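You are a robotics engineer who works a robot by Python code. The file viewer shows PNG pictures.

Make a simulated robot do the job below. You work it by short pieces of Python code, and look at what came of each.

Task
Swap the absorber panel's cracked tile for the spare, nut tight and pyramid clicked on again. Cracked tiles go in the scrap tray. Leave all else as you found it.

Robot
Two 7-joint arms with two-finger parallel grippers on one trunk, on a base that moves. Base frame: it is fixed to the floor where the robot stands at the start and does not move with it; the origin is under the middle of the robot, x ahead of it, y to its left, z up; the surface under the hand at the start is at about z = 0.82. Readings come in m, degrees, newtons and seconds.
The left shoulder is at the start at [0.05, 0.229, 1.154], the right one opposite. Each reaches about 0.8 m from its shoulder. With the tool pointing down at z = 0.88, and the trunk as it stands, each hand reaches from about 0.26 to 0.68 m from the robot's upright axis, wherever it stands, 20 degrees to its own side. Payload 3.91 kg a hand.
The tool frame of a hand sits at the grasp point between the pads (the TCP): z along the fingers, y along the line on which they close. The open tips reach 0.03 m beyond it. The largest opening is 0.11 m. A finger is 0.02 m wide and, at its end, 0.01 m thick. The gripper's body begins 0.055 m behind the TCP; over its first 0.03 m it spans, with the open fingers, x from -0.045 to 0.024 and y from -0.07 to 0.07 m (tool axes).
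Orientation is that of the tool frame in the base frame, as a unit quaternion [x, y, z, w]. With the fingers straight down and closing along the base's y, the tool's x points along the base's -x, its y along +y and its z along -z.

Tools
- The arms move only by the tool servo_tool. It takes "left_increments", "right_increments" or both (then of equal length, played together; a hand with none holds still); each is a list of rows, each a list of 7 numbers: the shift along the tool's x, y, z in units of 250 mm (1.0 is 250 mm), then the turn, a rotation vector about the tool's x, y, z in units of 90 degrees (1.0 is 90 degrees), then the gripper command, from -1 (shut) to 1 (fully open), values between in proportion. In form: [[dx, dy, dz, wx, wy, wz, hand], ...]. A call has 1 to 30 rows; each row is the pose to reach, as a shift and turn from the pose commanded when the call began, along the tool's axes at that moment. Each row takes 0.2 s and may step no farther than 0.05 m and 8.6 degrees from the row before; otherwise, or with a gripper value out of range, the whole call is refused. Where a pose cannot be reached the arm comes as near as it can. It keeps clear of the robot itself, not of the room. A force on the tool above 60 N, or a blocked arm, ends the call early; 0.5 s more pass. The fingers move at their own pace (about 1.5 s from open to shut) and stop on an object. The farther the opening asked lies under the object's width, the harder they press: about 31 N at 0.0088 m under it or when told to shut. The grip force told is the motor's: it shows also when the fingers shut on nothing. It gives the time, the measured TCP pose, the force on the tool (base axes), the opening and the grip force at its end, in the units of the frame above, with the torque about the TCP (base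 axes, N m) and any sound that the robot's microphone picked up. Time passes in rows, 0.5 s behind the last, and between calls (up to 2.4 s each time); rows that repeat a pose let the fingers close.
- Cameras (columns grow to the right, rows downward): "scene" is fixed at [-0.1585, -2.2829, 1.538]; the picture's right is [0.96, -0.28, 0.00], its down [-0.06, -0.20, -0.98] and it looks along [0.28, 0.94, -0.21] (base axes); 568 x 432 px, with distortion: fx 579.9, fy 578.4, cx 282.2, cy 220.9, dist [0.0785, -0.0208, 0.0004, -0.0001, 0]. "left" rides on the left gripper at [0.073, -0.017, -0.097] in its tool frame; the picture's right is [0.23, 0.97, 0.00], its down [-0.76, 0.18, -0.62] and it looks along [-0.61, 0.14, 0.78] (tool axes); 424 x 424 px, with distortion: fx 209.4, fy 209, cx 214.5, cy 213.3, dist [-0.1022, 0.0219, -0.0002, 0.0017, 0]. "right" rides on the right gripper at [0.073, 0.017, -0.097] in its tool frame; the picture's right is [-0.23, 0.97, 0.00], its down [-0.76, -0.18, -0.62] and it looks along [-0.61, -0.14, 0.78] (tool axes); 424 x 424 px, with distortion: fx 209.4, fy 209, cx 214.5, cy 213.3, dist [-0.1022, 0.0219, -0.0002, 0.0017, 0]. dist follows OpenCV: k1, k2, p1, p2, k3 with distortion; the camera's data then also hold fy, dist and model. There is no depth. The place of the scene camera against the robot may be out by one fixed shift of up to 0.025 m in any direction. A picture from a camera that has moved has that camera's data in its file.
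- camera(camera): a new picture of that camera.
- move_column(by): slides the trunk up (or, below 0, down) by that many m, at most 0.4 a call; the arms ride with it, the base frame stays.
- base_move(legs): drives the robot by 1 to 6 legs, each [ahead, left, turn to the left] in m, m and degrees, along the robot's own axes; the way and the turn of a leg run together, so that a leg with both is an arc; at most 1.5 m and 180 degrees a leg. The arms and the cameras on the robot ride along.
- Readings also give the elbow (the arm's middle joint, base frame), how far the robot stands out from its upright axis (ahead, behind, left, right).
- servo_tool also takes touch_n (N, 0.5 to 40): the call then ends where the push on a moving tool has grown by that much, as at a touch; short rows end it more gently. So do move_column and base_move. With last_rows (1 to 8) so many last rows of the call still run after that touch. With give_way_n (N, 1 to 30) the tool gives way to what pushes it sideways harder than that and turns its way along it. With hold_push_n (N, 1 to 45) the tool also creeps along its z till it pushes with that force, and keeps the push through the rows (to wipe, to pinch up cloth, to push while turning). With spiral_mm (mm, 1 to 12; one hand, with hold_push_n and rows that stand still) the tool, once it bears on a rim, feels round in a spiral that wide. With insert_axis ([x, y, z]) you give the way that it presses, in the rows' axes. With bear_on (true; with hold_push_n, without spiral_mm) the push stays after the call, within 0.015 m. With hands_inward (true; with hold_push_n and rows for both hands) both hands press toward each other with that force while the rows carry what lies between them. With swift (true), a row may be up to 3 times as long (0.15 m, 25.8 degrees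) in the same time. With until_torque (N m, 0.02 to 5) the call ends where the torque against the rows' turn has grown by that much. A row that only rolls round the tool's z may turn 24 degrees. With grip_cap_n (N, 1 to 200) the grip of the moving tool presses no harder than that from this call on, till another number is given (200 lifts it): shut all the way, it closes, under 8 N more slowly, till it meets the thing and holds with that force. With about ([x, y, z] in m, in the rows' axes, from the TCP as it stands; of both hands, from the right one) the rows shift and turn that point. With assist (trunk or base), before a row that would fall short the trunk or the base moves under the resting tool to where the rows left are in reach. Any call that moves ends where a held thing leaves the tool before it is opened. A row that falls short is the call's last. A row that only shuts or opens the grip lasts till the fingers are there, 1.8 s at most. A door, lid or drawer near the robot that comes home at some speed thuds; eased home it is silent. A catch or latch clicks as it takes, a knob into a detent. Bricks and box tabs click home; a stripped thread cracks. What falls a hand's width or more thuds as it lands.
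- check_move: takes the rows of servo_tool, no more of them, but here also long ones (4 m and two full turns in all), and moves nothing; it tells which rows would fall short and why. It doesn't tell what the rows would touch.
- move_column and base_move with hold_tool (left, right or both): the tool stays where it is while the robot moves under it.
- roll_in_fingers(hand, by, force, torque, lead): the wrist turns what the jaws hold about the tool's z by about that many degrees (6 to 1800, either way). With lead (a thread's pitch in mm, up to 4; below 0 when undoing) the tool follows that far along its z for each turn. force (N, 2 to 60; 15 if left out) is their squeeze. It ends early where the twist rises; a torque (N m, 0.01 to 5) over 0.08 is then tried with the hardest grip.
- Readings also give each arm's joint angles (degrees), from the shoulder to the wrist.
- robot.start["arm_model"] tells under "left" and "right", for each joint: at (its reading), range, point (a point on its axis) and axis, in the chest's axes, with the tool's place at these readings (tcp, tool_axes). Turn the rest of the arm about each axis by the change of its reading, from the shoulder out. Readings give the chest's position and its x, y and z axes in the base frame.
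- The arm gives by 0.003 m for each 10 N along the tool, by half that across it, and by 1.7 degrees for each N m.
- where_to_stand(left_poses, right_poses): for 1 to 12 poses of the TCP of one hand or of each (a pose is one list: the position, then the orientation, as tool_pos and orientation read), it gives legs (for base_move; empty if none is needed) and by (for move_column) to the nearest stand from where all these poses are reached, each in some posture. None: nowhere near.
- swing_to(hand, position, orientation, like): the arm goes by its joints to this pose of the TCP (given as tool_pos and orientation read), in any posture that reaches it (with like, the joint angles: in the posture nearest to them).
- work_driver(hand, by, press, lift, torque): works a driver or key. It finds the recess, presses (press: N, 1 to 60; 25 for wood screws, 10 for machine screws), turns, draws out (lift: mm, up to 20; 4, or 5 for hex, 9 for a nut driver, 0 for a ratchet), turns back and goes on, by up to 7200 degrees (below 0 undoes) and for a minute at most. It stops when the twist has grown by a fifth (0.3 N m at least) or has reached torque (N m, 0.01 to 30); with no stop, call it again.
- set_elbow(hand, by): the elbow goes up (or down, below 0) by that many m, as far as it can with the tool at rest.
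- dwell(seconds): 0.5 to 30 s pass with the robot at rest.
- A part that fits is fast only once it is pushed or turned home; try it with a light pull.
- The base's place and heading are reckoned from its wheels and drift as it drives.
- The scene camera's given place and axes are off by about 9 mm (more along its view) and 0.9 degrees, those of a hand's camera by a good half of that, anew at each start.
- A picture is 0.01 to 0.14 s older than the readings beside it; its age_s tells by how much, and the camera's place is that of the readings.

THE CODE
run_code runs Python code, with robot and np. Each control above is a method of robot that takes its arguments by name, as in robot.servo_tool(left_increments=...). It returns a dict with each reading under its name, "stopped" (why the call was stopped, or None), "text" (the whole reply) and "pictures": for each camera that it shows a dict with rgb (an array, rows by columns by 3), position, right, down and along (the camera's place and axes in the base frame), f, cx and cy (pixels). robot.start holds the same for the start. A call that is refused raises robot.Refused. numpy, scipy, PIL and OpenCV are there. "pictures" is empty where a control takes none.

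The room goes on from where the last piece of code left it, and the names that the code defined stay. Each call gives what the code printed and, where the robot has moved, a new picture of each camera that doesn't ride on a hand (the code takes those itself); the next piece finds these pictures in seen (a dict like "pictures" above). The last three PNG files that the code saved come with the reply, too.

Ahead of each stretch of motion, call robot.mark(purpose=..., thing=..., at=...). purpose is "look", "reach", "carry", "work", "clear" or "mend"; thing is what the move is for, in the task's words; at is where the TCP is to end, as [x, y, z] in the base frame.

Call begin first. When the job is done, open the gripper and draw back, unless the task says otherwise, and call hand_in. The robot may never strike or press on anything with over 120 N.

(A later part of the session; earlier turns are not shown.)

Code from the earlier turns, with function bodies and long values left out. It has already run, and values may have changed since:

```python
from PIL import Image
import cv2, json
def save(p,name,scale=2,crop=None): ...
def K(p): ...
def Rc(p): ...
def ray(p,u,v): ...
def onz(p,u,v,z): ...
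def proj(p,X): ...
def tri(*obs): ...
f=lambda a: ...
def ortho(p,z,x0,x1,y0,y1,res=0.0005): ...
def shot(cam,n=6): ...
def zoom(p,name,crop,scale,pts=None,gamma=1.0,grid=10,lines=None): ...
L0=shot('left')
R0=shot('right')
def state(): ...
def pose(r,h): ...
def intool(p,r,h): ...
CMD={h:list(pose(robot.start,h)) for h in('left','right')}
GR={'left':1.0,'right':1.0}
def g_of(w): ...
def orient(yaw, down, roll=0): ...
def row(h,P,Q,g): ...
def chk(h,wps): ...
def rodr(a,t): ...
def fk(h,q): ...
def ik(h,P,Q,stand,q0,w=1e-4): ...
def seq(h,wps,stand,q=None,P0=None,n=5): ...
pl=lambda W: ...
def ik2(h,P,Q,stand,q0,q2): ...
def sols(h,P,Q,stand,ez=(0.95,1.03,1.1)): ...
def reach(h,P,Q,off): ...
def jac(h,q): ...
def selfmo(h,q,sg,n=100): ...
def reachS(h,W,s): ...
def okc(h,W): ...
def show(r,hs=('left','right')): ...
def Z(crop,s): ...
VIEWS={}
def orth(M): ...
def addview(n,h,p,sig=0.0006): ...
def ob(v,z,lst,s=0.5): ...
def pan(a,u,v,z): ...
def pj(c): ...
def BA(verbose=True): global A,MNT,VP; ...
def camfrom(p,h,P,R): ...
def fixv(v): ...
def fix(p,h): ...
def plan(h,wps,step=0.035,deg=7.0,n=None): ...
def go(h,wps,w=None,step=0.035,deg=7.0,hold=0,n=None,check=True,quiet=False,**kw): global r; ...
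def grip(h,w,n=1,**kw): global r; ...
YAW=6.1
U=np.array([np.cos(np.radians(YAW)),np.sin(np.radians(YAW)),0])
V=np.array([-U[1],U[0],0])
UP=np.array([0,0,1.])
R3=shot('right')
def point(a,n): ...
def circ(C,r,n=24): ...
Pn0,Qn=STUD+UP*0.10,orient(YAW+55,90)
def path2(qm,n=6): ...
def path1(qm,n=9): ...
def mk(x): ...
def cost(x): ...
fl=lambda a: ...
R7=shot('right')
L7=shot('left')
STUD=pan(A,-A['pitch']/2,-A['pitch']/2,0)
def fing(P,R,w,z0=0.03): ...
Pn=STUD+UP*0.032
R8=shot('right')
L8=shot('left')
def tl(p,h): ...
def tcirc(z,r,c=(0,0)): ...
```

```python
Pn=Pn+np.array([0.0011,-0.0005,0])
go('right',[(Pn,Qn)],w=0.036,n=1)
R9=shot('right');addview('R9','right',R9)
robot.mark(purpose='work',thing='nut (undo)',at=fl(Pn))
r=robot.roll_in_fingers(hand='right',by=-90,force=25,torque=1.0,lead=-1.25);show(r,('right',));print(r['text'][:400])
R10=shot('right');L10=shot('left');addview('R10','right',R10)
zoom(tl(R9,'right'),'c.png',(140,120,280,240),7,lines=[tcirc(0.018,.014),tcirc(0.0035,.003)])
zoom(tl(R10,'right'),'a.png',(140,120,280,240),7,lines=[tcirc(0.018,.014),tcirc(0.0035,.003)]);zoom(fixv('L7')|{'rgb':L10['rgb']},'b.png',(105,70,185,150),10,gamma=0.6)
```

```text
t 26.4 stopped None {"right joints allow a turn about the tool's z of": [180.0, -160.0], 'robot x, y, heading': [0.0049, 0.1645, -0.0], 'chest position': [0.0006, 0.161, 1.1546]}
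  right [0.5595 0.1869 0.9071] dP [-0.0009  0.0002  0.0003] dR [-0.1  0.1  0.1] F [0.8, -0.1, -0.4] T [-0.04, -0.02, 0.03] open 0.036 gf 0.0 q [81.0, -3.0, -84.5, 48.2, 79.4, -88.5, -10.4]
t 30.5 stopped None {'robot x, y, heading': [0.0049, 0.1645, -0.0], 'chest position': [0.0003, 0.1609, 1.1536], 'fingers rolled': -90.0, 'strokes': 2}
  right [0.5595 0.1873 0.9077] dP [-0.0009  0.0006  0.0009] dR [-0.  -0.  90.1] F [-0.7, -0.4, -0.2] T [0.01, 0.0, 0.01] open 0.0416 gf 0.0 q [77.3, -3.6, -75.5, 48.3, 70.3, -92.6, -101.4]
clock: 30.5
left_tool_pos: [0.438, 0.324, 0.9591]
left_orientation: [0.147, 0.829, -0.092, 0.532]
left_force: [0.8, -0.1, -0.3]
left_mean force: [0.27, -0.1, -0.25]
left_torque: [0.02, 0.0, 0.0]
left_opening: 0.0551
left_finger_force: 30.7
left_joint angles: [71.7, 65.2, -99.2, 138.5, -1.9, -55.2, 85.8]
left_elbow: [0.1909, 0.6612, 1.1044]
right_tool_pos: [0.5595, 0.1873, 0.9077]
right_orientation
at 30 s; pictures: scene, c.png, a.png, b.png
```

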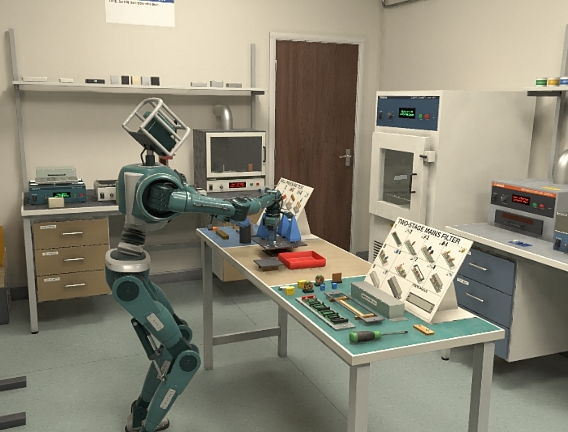

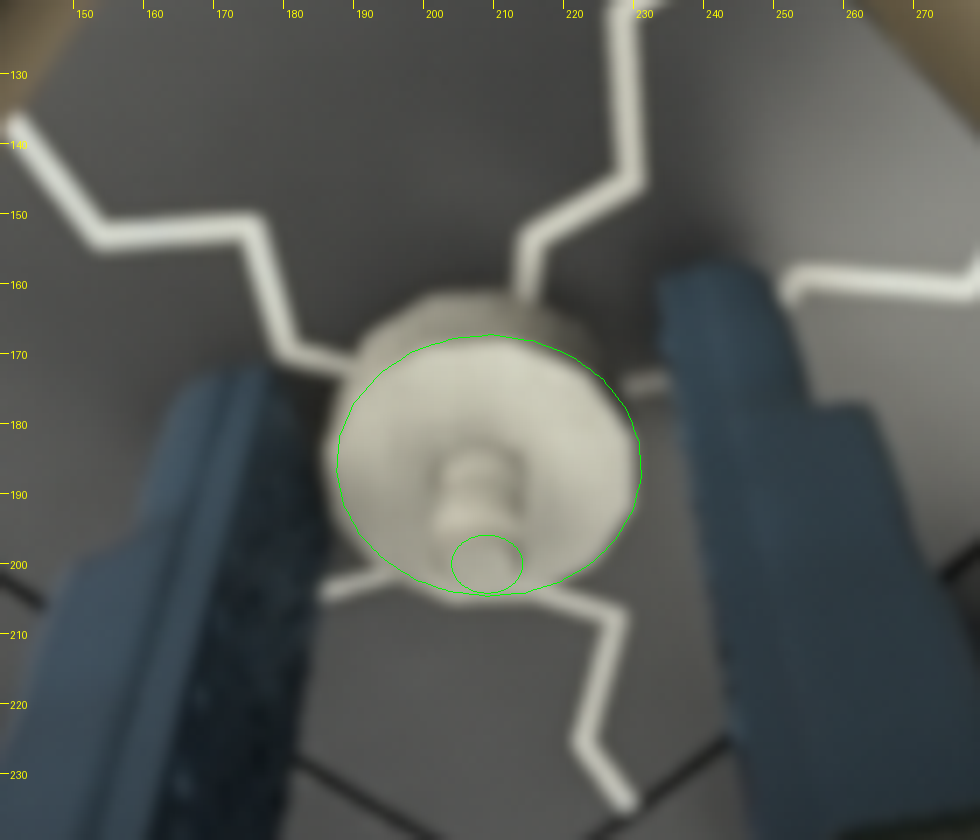

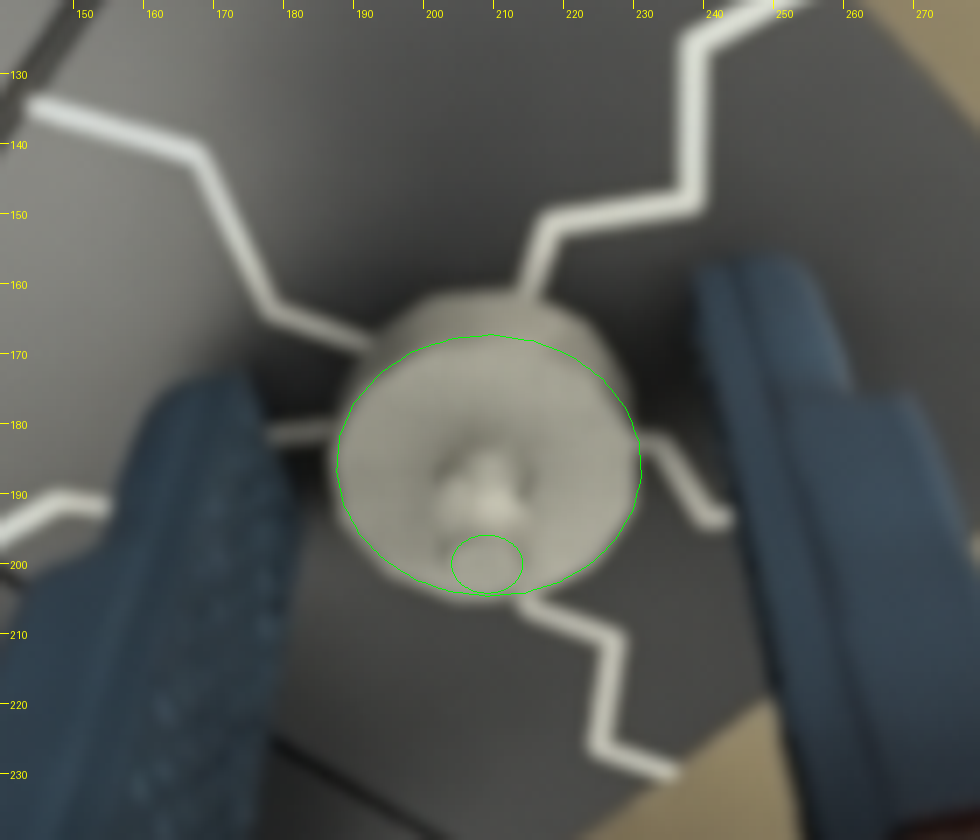

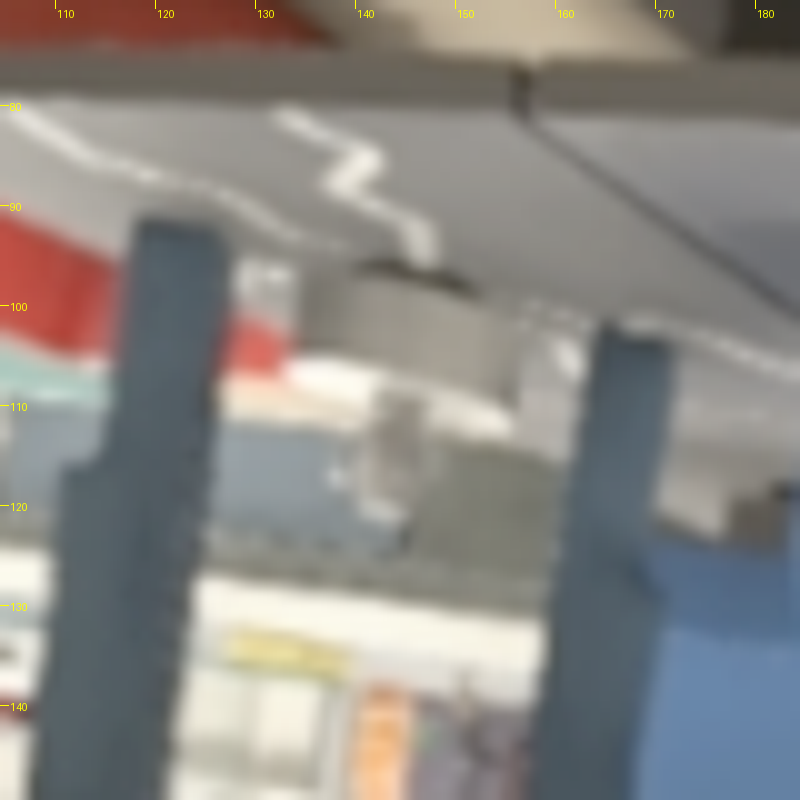

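```python
def yaw_of(r,h='right'):
    x=pose(r,h)[1].apply([-1,0,0]);return np.degrees(np.arctan2(x[1],x[0]))
def rollto(yaw_abs,dz=0,w=None,dxy=(0,0)):
    global r
    x=CMD['right'][1].apply([-1,0,0]);y0=np.degrees(np.arctan2(x[1],x[0]))
    if y0<-90:y0+=360
    n=max(1,int(np.ceil(abs(yaw_abs-y0)/23.5)));P0=CMD['right'][0]
    if w is not None: GR['right']=g_of(w)
    rows=[[0,0,0,0,0,float(-(yaw_abs-y0)*(i+1)/n/90),GR['right']] for i in range(n)]
    Q=orient(yaw_abs,90)
    if dz or any(dxy):
        rows.append(list(rows[-1]));rows[-1][:3]=fl(CMD['right'][1].inv().apply([dxy[0],dxy[1],dz])/0.25)
    r=robot.servo_tool(right_increments=rows);CMD['right']=[P0+np.array([dxy[0],dxy[1],dz]),Q];show(r,('right',))
CMD['right']=[Pn+UP*0.0003,orient(YAW+145,90)];GR['right']=g_of(0.0416)
rollto(YAW-25)
L11=shot('left')
r=robot.roll_in_fingers(hand='right',by=-180,force=25,torque=1.0,lead=-1.25);show(r,('right',));print(yaw_of(r)-YAW)
R12=shot('right');L12=shot('left');addview('R12','right',R12)
zoom(tl(R12,'right'),'a.png',(140,120,280,240),7,lines=[tcirc(0.018,.014),tcirc(0.0035,.003)]);zoom(fixv('L7')|{'rgb':L12['rgb']},'b.png',(105,70,185,150),10,gamma=0.6)
```

```text
t 32.6 stopped None {"right joints allow a turn about the tool's z of": [110.0, -240.0], 'robot x, y, heading': [0.0049, 0.1645, -0.0], 'chest position': [0.0004, 0.1609, 1.1536]}
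  right [0.56   0.1877 0.9074] dP [-0.0004  0.001   0.0003] dR [-0.2  0.   0. ] F [-0.4, 0.2, 0.8] T [-0.01, 0.02, 0.01] open 0.0416 gf 0.1 q [71.3, -6.4, -61.0, 47.7, 55.0, -98.6, 65.4]
t 38.3 stopped None {'robot x, y, heading': [0.0049, 0.1645, -0.0], 'chest position': [0.0005, 0.161, 1.1537], 'fingers rolled': -180.0, 'strokes': 2}
  right [0.5584 0.1884 0.9098] dP [-0.002   0.0017  0.0027] dR [   0.4    0.3 -180. ] F [-0.3, 0.4, -0.3] T [0.03, 0.01, 0.04] open 0.0416 gf 0.0 q [76.0, -3.8, -72.2, 48.8, 67.1, -94.2, -111.5]
155.03140845067153
at 38 s; pictures: scene, a.png, b.png
```

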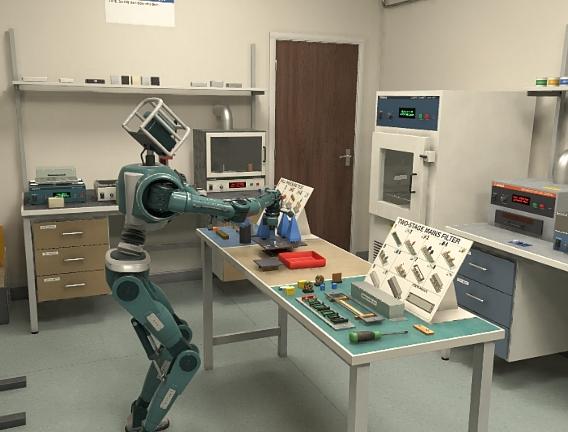

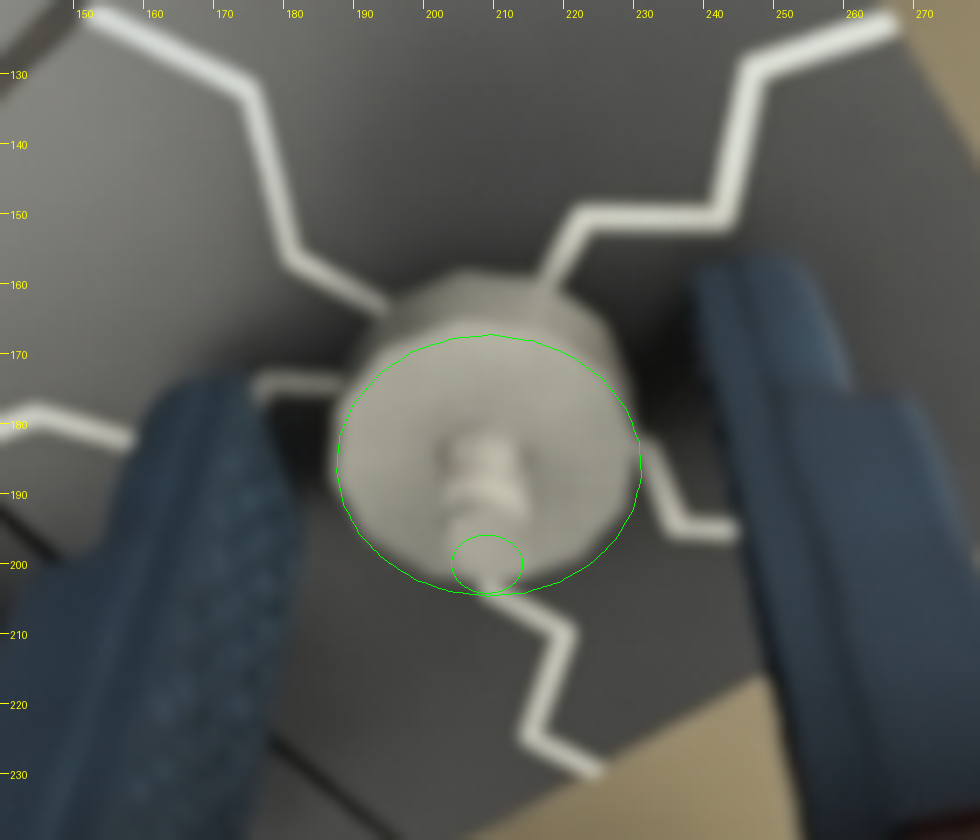

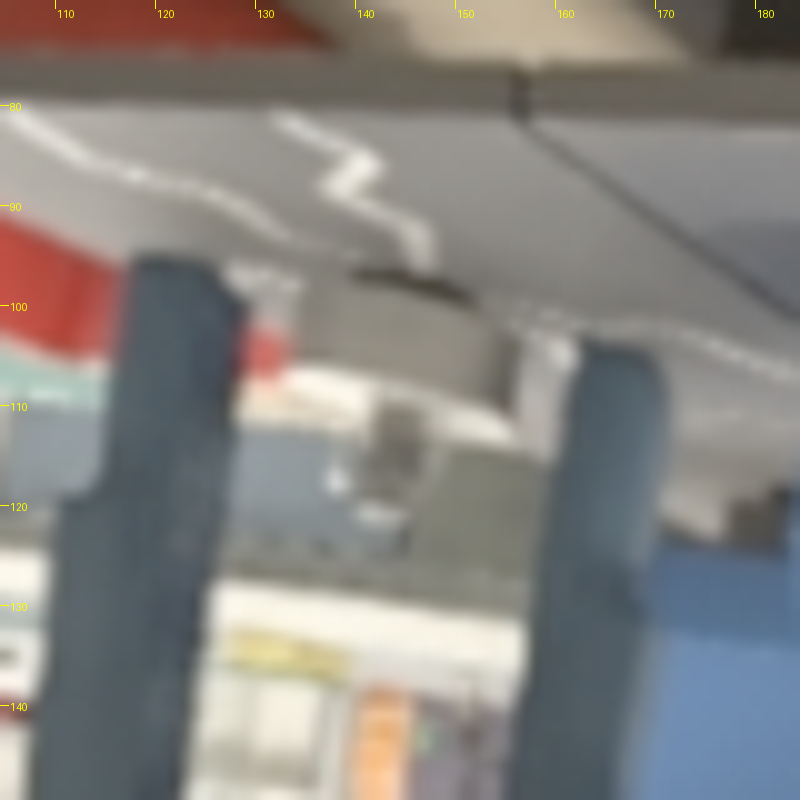

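```python
CMD['right']=[np.array([Pn[0],Pn[1],0.9095]),orient(YAW+155,90)]
ANG=[23.9*(i+1) for i in range(7)]+[175.5]
def stroke(sgn,dz_open,dz_turn,wg=0.0235,wo=0.036,dxy=(0,0),hold=0,**kw):
    # sgn -1 undoes: open, go back, shut, turn; ends gripping where it began
    global r
    go_,gc=g_of(wo),g_of(wg);s1=CMD['right'][1].inv().apply([dxy[0],dxy[1],dz_open])/0.25;s2=s1+np.array([0,0,-dz_turn/0.25])
    rows=[[0,0,0,0,0,0,go_]]
    for i,a in enumerate(ANG): rows.append([*(s1 if i==7 else [0,0,0]),0,0,-sgn*a/90,go_])
    rows.append([*s1,0,0,-sgn*ANG[-1]/90,gc])
    for i,a in enumerate(ANG): rows.append([*(s2 if i==7 else s1),0,0,-sgn*(ANG[-1]-a)/90,gc])
    rows+=[rows[-1]]*hold
    r=robot.servo_tool(right_increments=[fl(x) for x in rows],**kw);GR['right']=gc
    CMD['right'][0]=CMD['right'][0]+np.array([dxy[0],dxy[1],dz_open+dz_turn])
    print(r['clock'],r['stopped'],r.get('heard'),r['right_tool_pos'],'cmd z %.4f'%CMD['right'][0][2],'F',r.get('right_mean force',r['right_force']),r['right_torque'],r['right_opening'],r['right_finger_force'],'yaw %.1f'%(yaw_of(r)-YAW))
CL=fixv('L7')
def strip(p,cam=None,z0=-0.006,z1=0.05,res=0.0001,half=0.02):
    cam=cam or CL;d=STUD-cam['position'];d[2]=0;d/=np.linalg.norm(d);s=np.array([d[1],-d[0],0])
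    zs=np.arange(z1,z0,-res);xs=np.arange(-half,half,res*2)
    P=STUD+zs[:,None,None]*UP+xs[None,:,None]*s;uv=proj(cam,P.reshape(-1,3)).reshape(len(zs),len(xs),2).astype(np.float32)
    im=cv2.remap(p['rgb'],uv[...,0],uv[...,1],cv2.INTER_CUBIC).copy()
    for z in np.arange(0,z1,0.002):
        y=int(round((z1-z)/res));big=round(z*1000)%10==0;im[y,:(25 if big else 10)]=(255,255,0)
    return im
NS=[L7,L10,L12]
for i in range(4):
    stroke(-1,-0.0017 if i==0 else 0,0.0006);NS.append(shot('left',3))
R13=shot('right')
Image.fromarray(np.hstack([strip(p) for p in NS])).save('a.png')
zoom(tl(R13,'right'),'b.png',(140,120,280,240),7,lines=[tcirc(0.018,.014)])
```

```text
42.9 None None [0.5607, 0.1868, 0.9077] cmd z 0.9084 F [2.8, -0.1, -2.1] [-0.07, -0.02, -0.03] 0.0269 12.1 yaw 155.4
47.7 None None [0.5601, 0.1869, 0.9098] cmd z 0.9090 F [5.3, 0.3, 0.8] [-0.06, -0.05, -0.01] 0.0267 8.7 yaw 155.5
52.9 None None [0.5603, 0.1886, 0.9102] cmd z 0.9096 F [2.7, -0.9, 2.0] [-0.04, -0.02, -0.03] 0.0268 9.5 yaw 155.3
57.7 None None [0.5607, 0.1886, 0.9105] cmd z 0.9102 F [5.1, -1.7, 1.0] [0.0, -0.08, -0.01] 0.0272 12.2 yaw 155.1
at 58 s; pictures: scene, a.png, b.png
```

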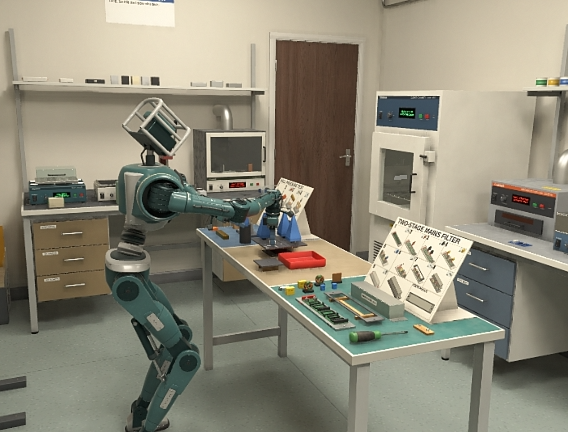

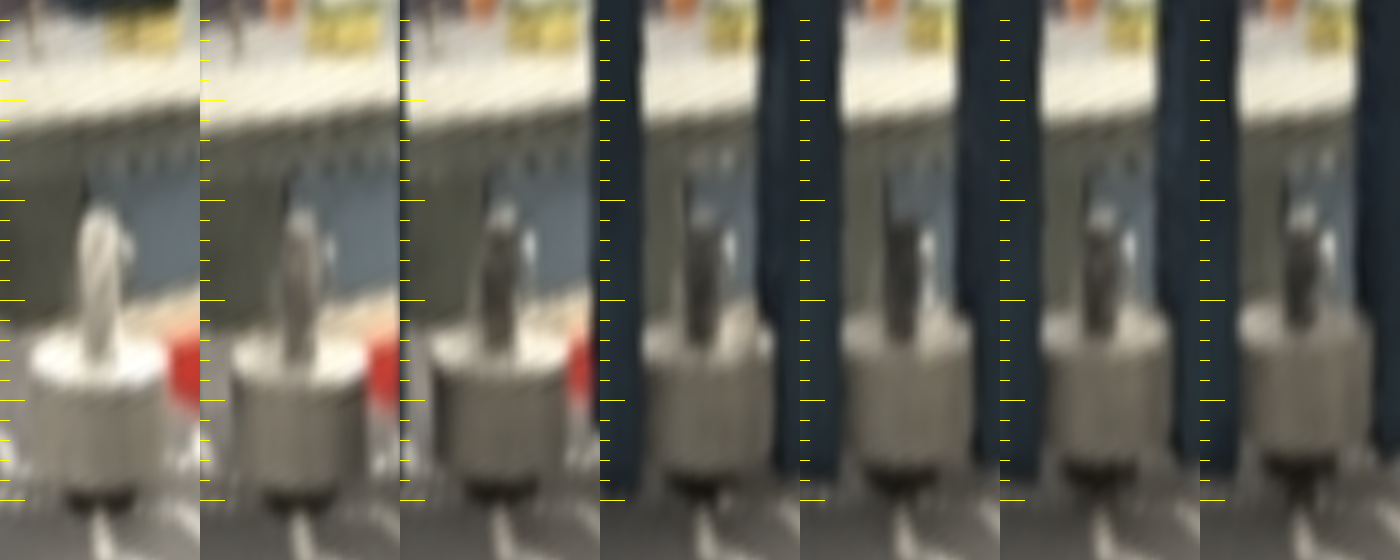

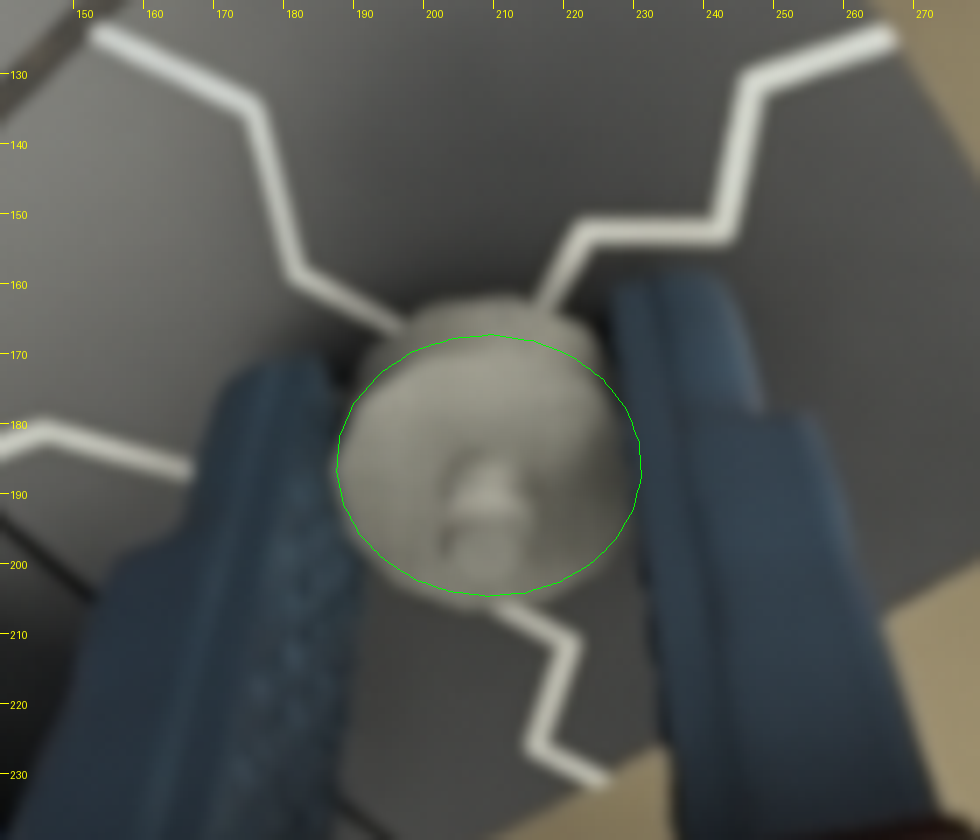

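```python
NS=[NS[0],NS[-1]];NST=4
for i in range(6):
    stroke(-1,-0.0012 if i else 0,0.0018,wg=0.023,dxy=(0.0005,0) if i==0 else (0,0),hold=2);NST+=1;NS.append(shot('left',3))
    if r['stopped'] or r['right_mean force'][2]>-1.2: break
R13=shot('right')
Image.fromarray(np.hstack([strip(p) for p in NS])).save('a.png')
zoom(tl(R13,'right'),'b.png',(140,120,280,240),7,lines=[tcirc(0.018,.014)])
```

```text
63.1 None None [0.5594, 0.187, 0.9121] cmd z 0.9120 F [2.68, 0.1, -0.28] [0.0, -0.08, 0.01] 0.0274 13.7 yaw 155.1
at 63 s; pictures: scene, a.png, b.png
```

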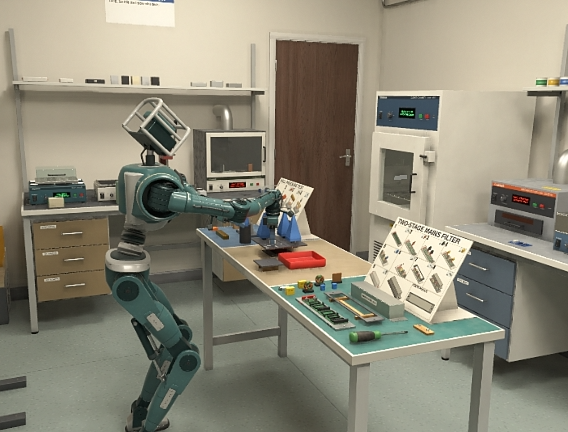

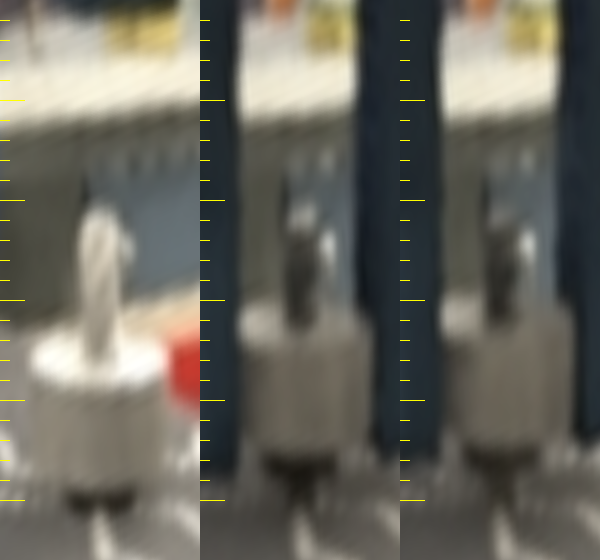

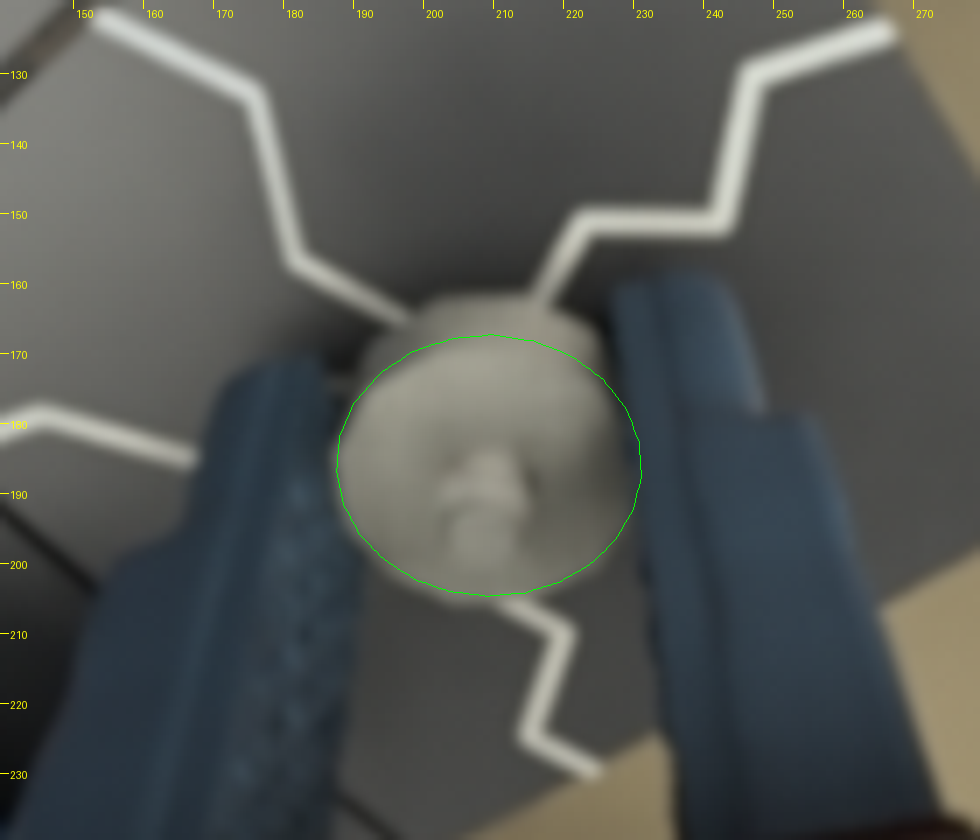

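```python
Zb=CMD['right'][0].copy()
go('right',[(Zb+UP*0.005,None)],n=5,hold=2,touch_n=4)
NS.append(shot('left',3));R14=shot('right')
Image.fromarray(np.hstack([strip(p) for p in NS])).save('a.png')
zoom(tl(R14,'right'),'b.png',(140,120,280,240),7,lines=[tcirc(0.018,.014)])
```

```text
t 64.7 stopped None {"right joints allow a turn about the tool's z of": [300.0, -60.0], 'robot x, y, heading': [0.0049, 0.1645, -0.0], 'chest position': [0.0003, 0.1606, 1.154]}
  right [0.5594 0.1873 0.9173] dP [-0.0015  0.0006  0.0003] dR [ 0.2 -0.4  0. ] F [3.2, -0.2, -0.8] T [-0.03, -0.06, 0.01] open 0.0274 gf 13.0 q [76.2, -3.7, -71.1, 49.4, 66.4, -95.2, -111.5]
at 65 s; pictures: scene, a.png, b.png
```

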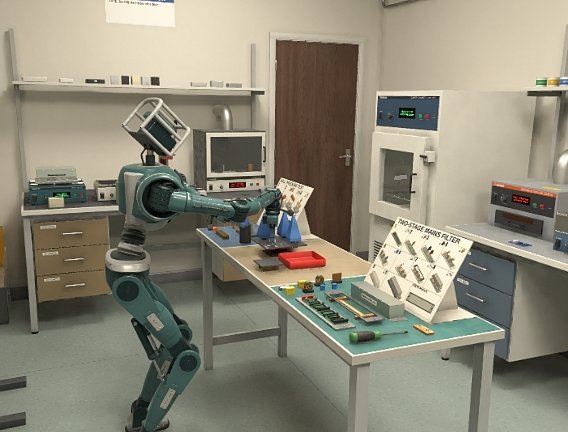

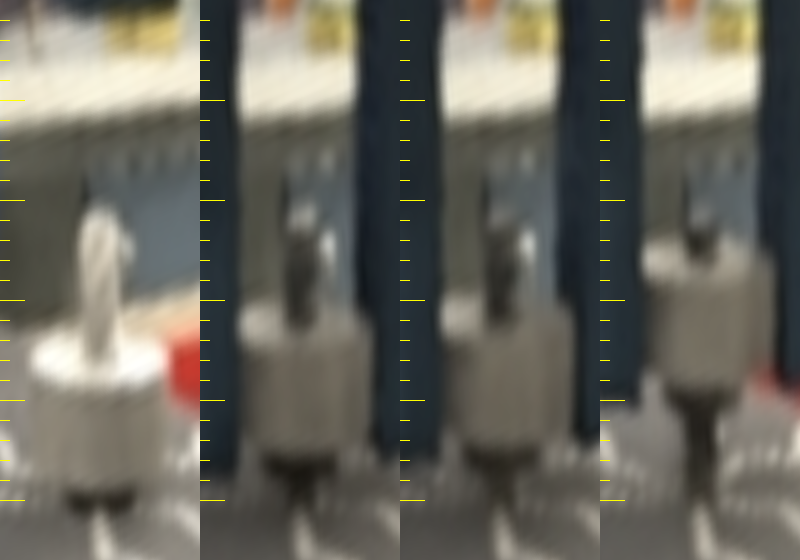

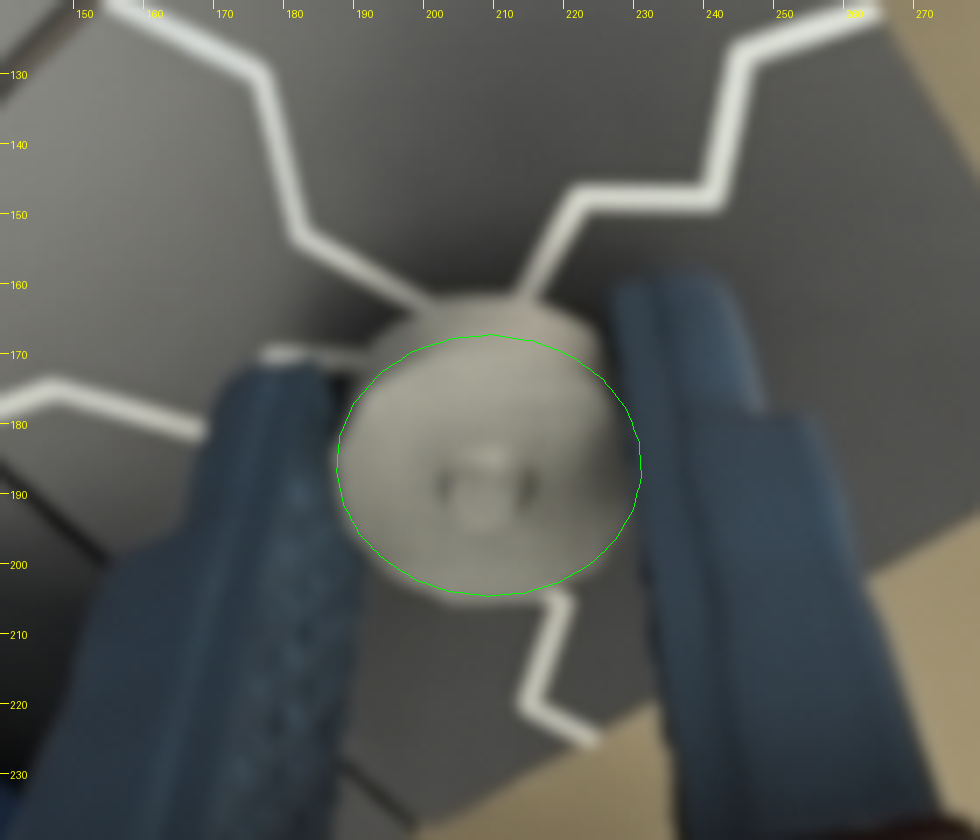

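```python
NUTP=np.array([0.50,-0.125,0.8512]);Qnut=orient(YAW+90,90)
robot.mark(purpose='carry',thing='nut (set aside)',at=fl(NUTP))
P=CMD['right'][0]+np.array([0.0005,0,0]);P[2]=0.947;NUT_XY=P.copy()
go('right',[(P,None)],step=0.008)
R15=shot('right');addview('R15','right',R15);L15=shot('left')
go('right',[((0.535,0.04,0.945),orient(YAW+125,90)),(NUTP+np.array([0.003,0.02,0.05]),orient(YAW+93,90)),(NUTP+UP*0.008,Qnut)])
R16=shot('right');addview('R16','right',R16)
go('right',[(NUTP-UP*0.004,Qnut)],n=8,touch_n=2)
R17=shot('right')
Image.fromarray(np.hstack([strip(p) for p in (L7,L15)])).save('a.png')
zoom(R15,'b.png',(0,0,424,300),2.5,grid=20);zoom(R17,'c.png',(0,0,424,300),2.5,grid=20)
```

```text
t 66.2 stopped None {"right joints allow a turn about the tool's z of": [300.0, -60.0], 'robot x, y, heading': [0.0049, 0.1645, -0.0], 'chest position': [-0.0006, 0.1606, 1.1537]}
  right [0.5591 0.1867 0.9482] dP [-0.0023 -0.      0.0012] dR [ 0.2 -0.4  0. ] F [-0.4, -0.5, -0.6] T [-0.01, 0.01, 0.02] open 0.0274 gf 13.3 q [79.3, -3.5, -70.9, 50.2, 68.9, -97.7, -110.7]
t 69.3 stopped None {"right joints allow a turn about the tool's z of": [250.0, -110.0], 'robot x, y, heading': [0.0049, 0.1645, -0.0], 'chest position': [-0.0005, 0.1606, 1.1542]}
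  right [ 0.4981 -0.1244  0.8596] dP [-0.0019  0.0006  0.0004] dR [ 0.3 -0.1  0.1] F [0.4, 0.4, -0.4] T [-0.04, 0.0, 0.03] open 0.0274 gf 13.6 q [56.1, 46.9, -59.6, 89.2, 67.6, -93.5, -60.8]
t 71.2 stopped stopped in row 7 (right hand): the force on the tool changed by as much as was asked; the commanded pose now lies on the row's line, as far along as the tool got {"right joints allow a turn about the tool's z of": [250.0, -110.0], 'robot x, y, heading': [0.0049, 0.1645, -0.0], 'chest position': [-0.0005, 0.1606, 1.1542], 'stopped in row 7 (right hand)': "the force on the tool changed by as much as was asked; the commanded pose now lies on the row's line, as far along as the tool got"}
  right [ 0.4978 -0.1246  0.8519] dP [-0.0022  0.0004  0.0047] dR [ 0.3 -0.1  0.2] F [-0.5, -1.3, 0.2] T [0.0, 0.01, -0.04] open 0.0274 gf 12.8 q [55.6, 46.4, -59.8, 88.2, 67.1, -92.6, -61.3]
clock: 71.2
at 71 s; pictures: scene, a.png, b.png, c.png
```

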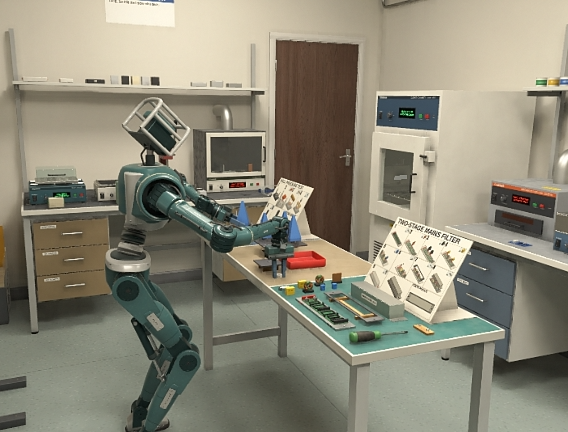

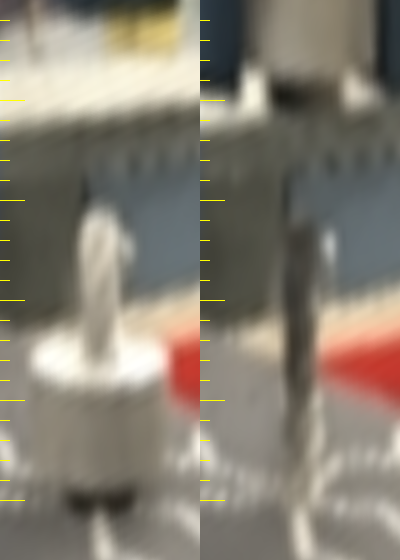

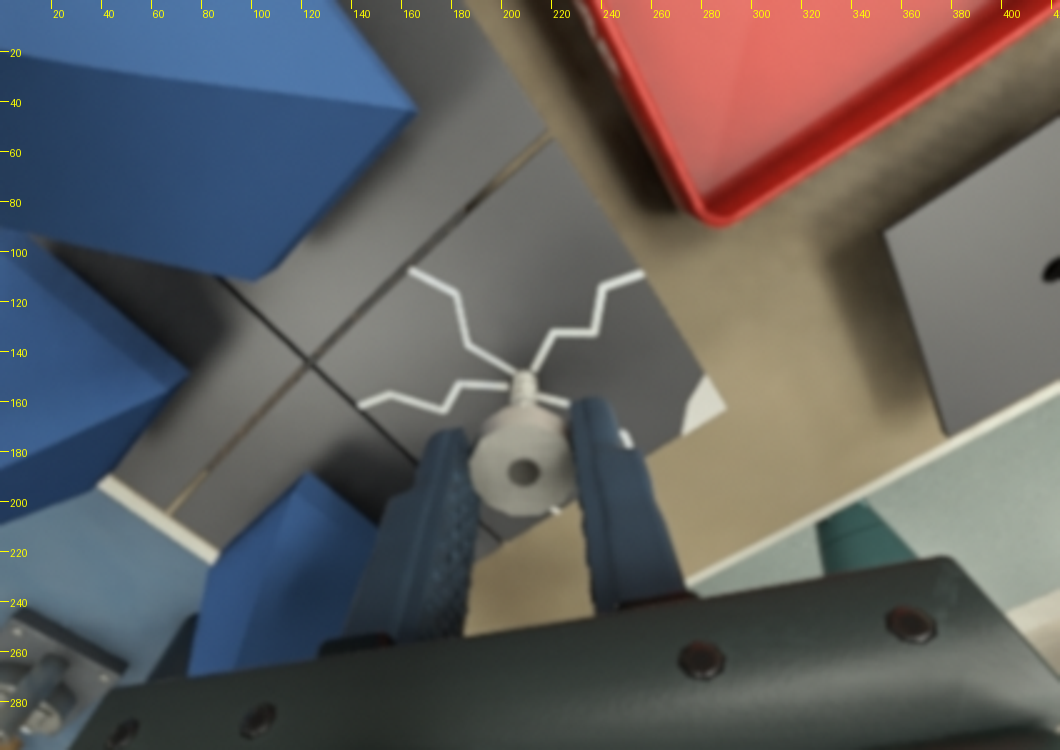

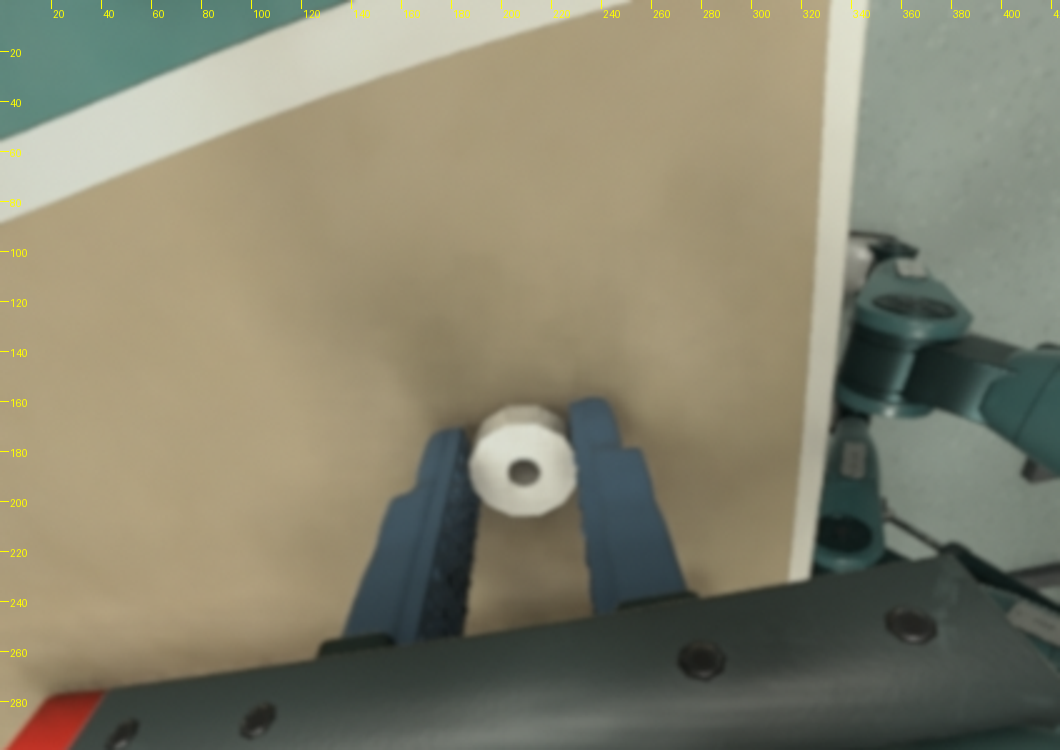

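```python
CMD['right'][0]=np.array([NUTP[0],NUTP[1],0.8515]);NUTP=CMD['right'][0].copy()
zoom(R15,'a.png',(180,130,240,215),12);zoom(R15,'b.png',(330,30,424,190),6)
def box(P,R,x0,x1,w,z): return [P+R@np.array(p) for p in[(x0,-w,z),(x1,-w,z),(x1,w,z),(x0,w,z),(x0,-w,z)]]
zoom(fixv('R2')|{'rgb':R3['rgb']},'c.png',(324,10,424,180),6,gamma=.6,lines=[box(*VP['L3'],-.02,.02,.06,z) for z in(-.055,-.07,-.11)]+fing(*VP['L3'],0.0803,.028))
a,b=tl(L0,'left'),tl(R0,'right')
for (u,v),(u2,v2) in[((97,560),(112,687)),((962,692),(950,555)),((131,629),(121,735)),((344,665),(259,720)),((808,727),(701,662)),((951,740),(911,624))]:
    print(tri((a,f(u),f(v)),(b,f(u2),f(v2))))
c=fixv('L4');o,d=ray(c,f(486),f(307))
for t in(0.09,0.1,0.11,0.12,0.13):
    X=o+d*t-pan(A,0,0,0);print(t,X@U,X@V,X[2])
```

```text
(array([ 0.0232, -0.0548, -0.0563]), [0.0002, 0.0002])
(array([ 0.0231,  0.055 , -0.0565]), [0.0001, 0.0001])
(array([ 0.0242, -0.0455, -0.0653]), [0.0, 0.0])
(array([ 0.0238, -0.0251, -0.0649]), [0.0, 0.0])
(array([ 0.0242,  0.025 , -0.0655]), [0.0001, 0.0001])
(array([ 0.0242,  0.0456, -0.0654]), [0.0001, 0.0001])
0.09 -0.09031510551558643 -0.06878462145534919 -0.007358596334199441
0.1 -0.08045618972639562 -0.06913491472804076 -0.008995384067765344
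0.11 -0.07059727393720482 -0.06948520800073228 -0.010632171801331247
0.12 -0.060738358148014135 -0.06983550127342383 -0.01226895953489704
0.13 -0.050879442358823336 -0.07018579454611537 -0.013905747268462942
at 71 s; pictures: a.png, b.png, c.png
```

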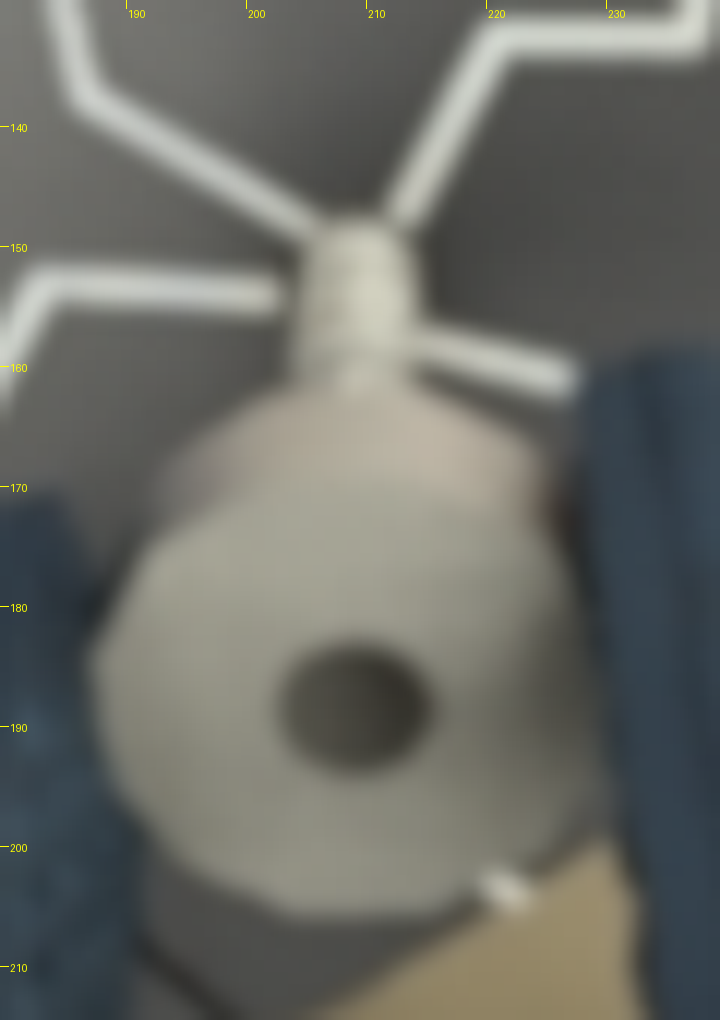

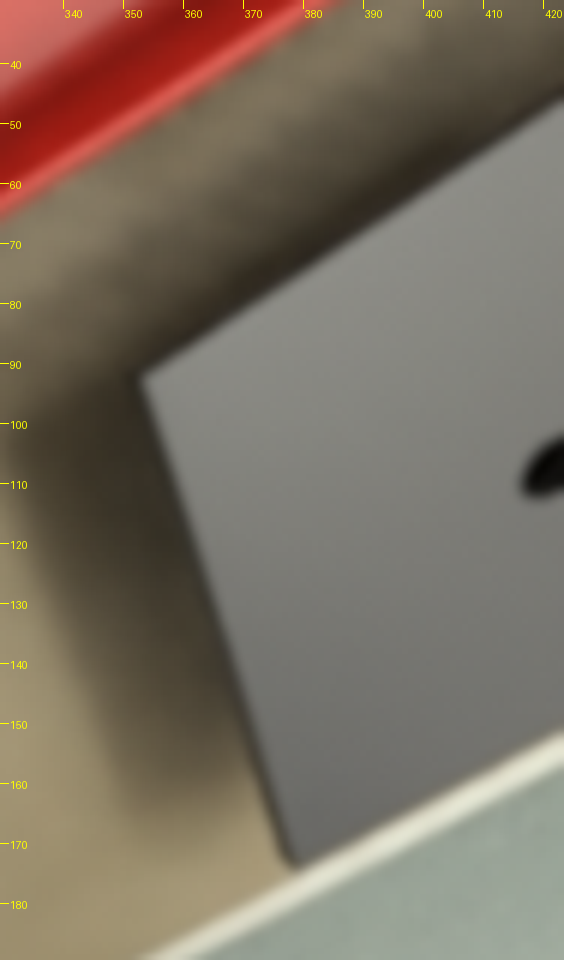

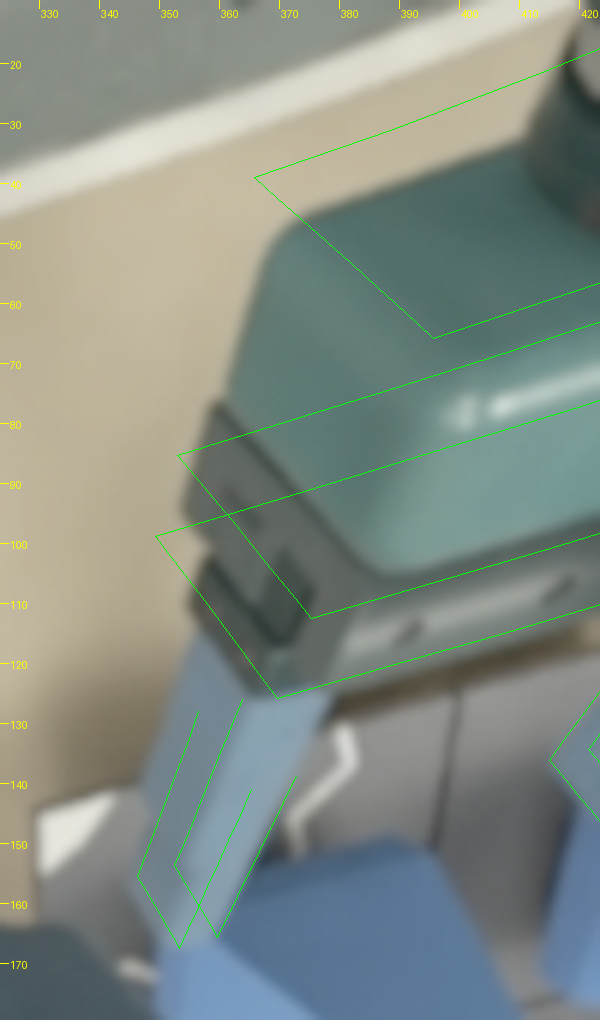

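```python
def go(h,wps,w=None,step=0.035,deg=7.0,hold=0,n=None,check=True,quiet=False,wfrom=0,pre=None,**kw):
    global r
    tr=plan(h,wps,step,deg,n);tr+=[tr[-1]]*hold
    g0=GR[h] if pre is None else g_of(pre);g=g0 if w is None else g_of(w)
    rows=([] if pre is None else [[0,0,0,0,0,0,g0]])+[row(h,P,Q,g if i>=wfrom else g0) for i,(P,Q) in enumerate(tr)]
    assert len(rows)<=30,len(rows)
    if check:
        t=robot.check_move(**{h+'_increments':rows})['text']
        if 'every row' not in t: print('NOT MOVED:',t);raise RuntimeError('reach')
    P0=CMD[h][0].copy()
    r=robot.servo_tool(**{h+'_increments':rows},**kw);GR[h]=g
    CMD[h]=list(tr[-1])
    if not quiet or r['stopped']: show(r,(h,))
    if r['stopped']:
        d=tr[-1][0]-P0;d/=np.linalg.norm(d);CMD[h][0]=P0+d*(d@(pose(r,h)[0]-P0))
    return r
def show(r,hs=('left','right')):
    print('t',r['clock'],'stopped',r['stopped'],{k:v for k,v in r.items() if k not in('text','pictures','clock','stopped','chest axes','chest position','robot x, y, heading','stands out','trunk travel left (down, up)') and not k.startswith(('left','right','stopped'))})
    for h in hs:
        P,Q=pose(r,h);print(' ',h,P,'dP',(P-CMD[h][0]).round(4),'dR',np.degrees((Q*CMD[h][1].inv()).as_rotvec()).round(1),'F',r.get(h+'_mean force',r[h+'_force']),'T',r[h+'_torque'],'open',r[h+'_opening'],'gf',r[h+'_finger_force'],'q',np.round(r[h+'_joint angles']).astype(int))
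Qt=orient(YAW,2.5,-90)
Pt=STUD-U*0.054+UP*(-0.0027+0.006);print(Pt)
robot.mark(purpose='clear',thing='nut',at=fl(NUTP+UP*0.05))
grip('right',0.04)
R18=shot('right')
robot.mark(purpose='reach',thing='cracked tile',at=fl(Pt))
go('right',[(NUTP+UP*0.045,Qnut),((0.485,-0.04,0.94),orient(YAW,58,-90)),((0.46,0.12,0.935),orient(YAW,15,-90)),(Pt-U*0.045+UP*0.003,Qt)],w=0.024,wfrom=5,deg=7.5)
R19=shot('right');L19=shot('left');addview('R19','right',R19)
zoom(R19,'a.png',(0,0,424,300),2.5,grid=20,gamma=0.7);zoom(L19,'b.png',(0,0,424,300),2.5,grid=20,gamma=0.7)
```

```text
[0.5056 0.1815 0.8781]
t 71.7 stopped None {}
  right [ 0.4978 -0.1247  0.8518] dP [-0.0022  0.0003  0.0003] dR [ 0.3 -0.1  0.1] F [-0.09, 0.18, 0.08] T [0.02, -0.02, -0.01] open 0.0406 gf 0.1 q [ 56  46 -60  88  67 -93 -61]
t 75.5 stopped None {}
  right [0.4586 0.1763 0.8835] dP [-0.0022 -0.0004  0.0024] dR [ 0.1 -0.   0. ] F [-1.1, 0.2, -0.6] T [0.01, -0.02, -0.01] open 0.0242 gf 0.0 q [ 36  17 -86 103 -50 -78   0]
at 75 s; pictures: scene, a.png, b.png
```

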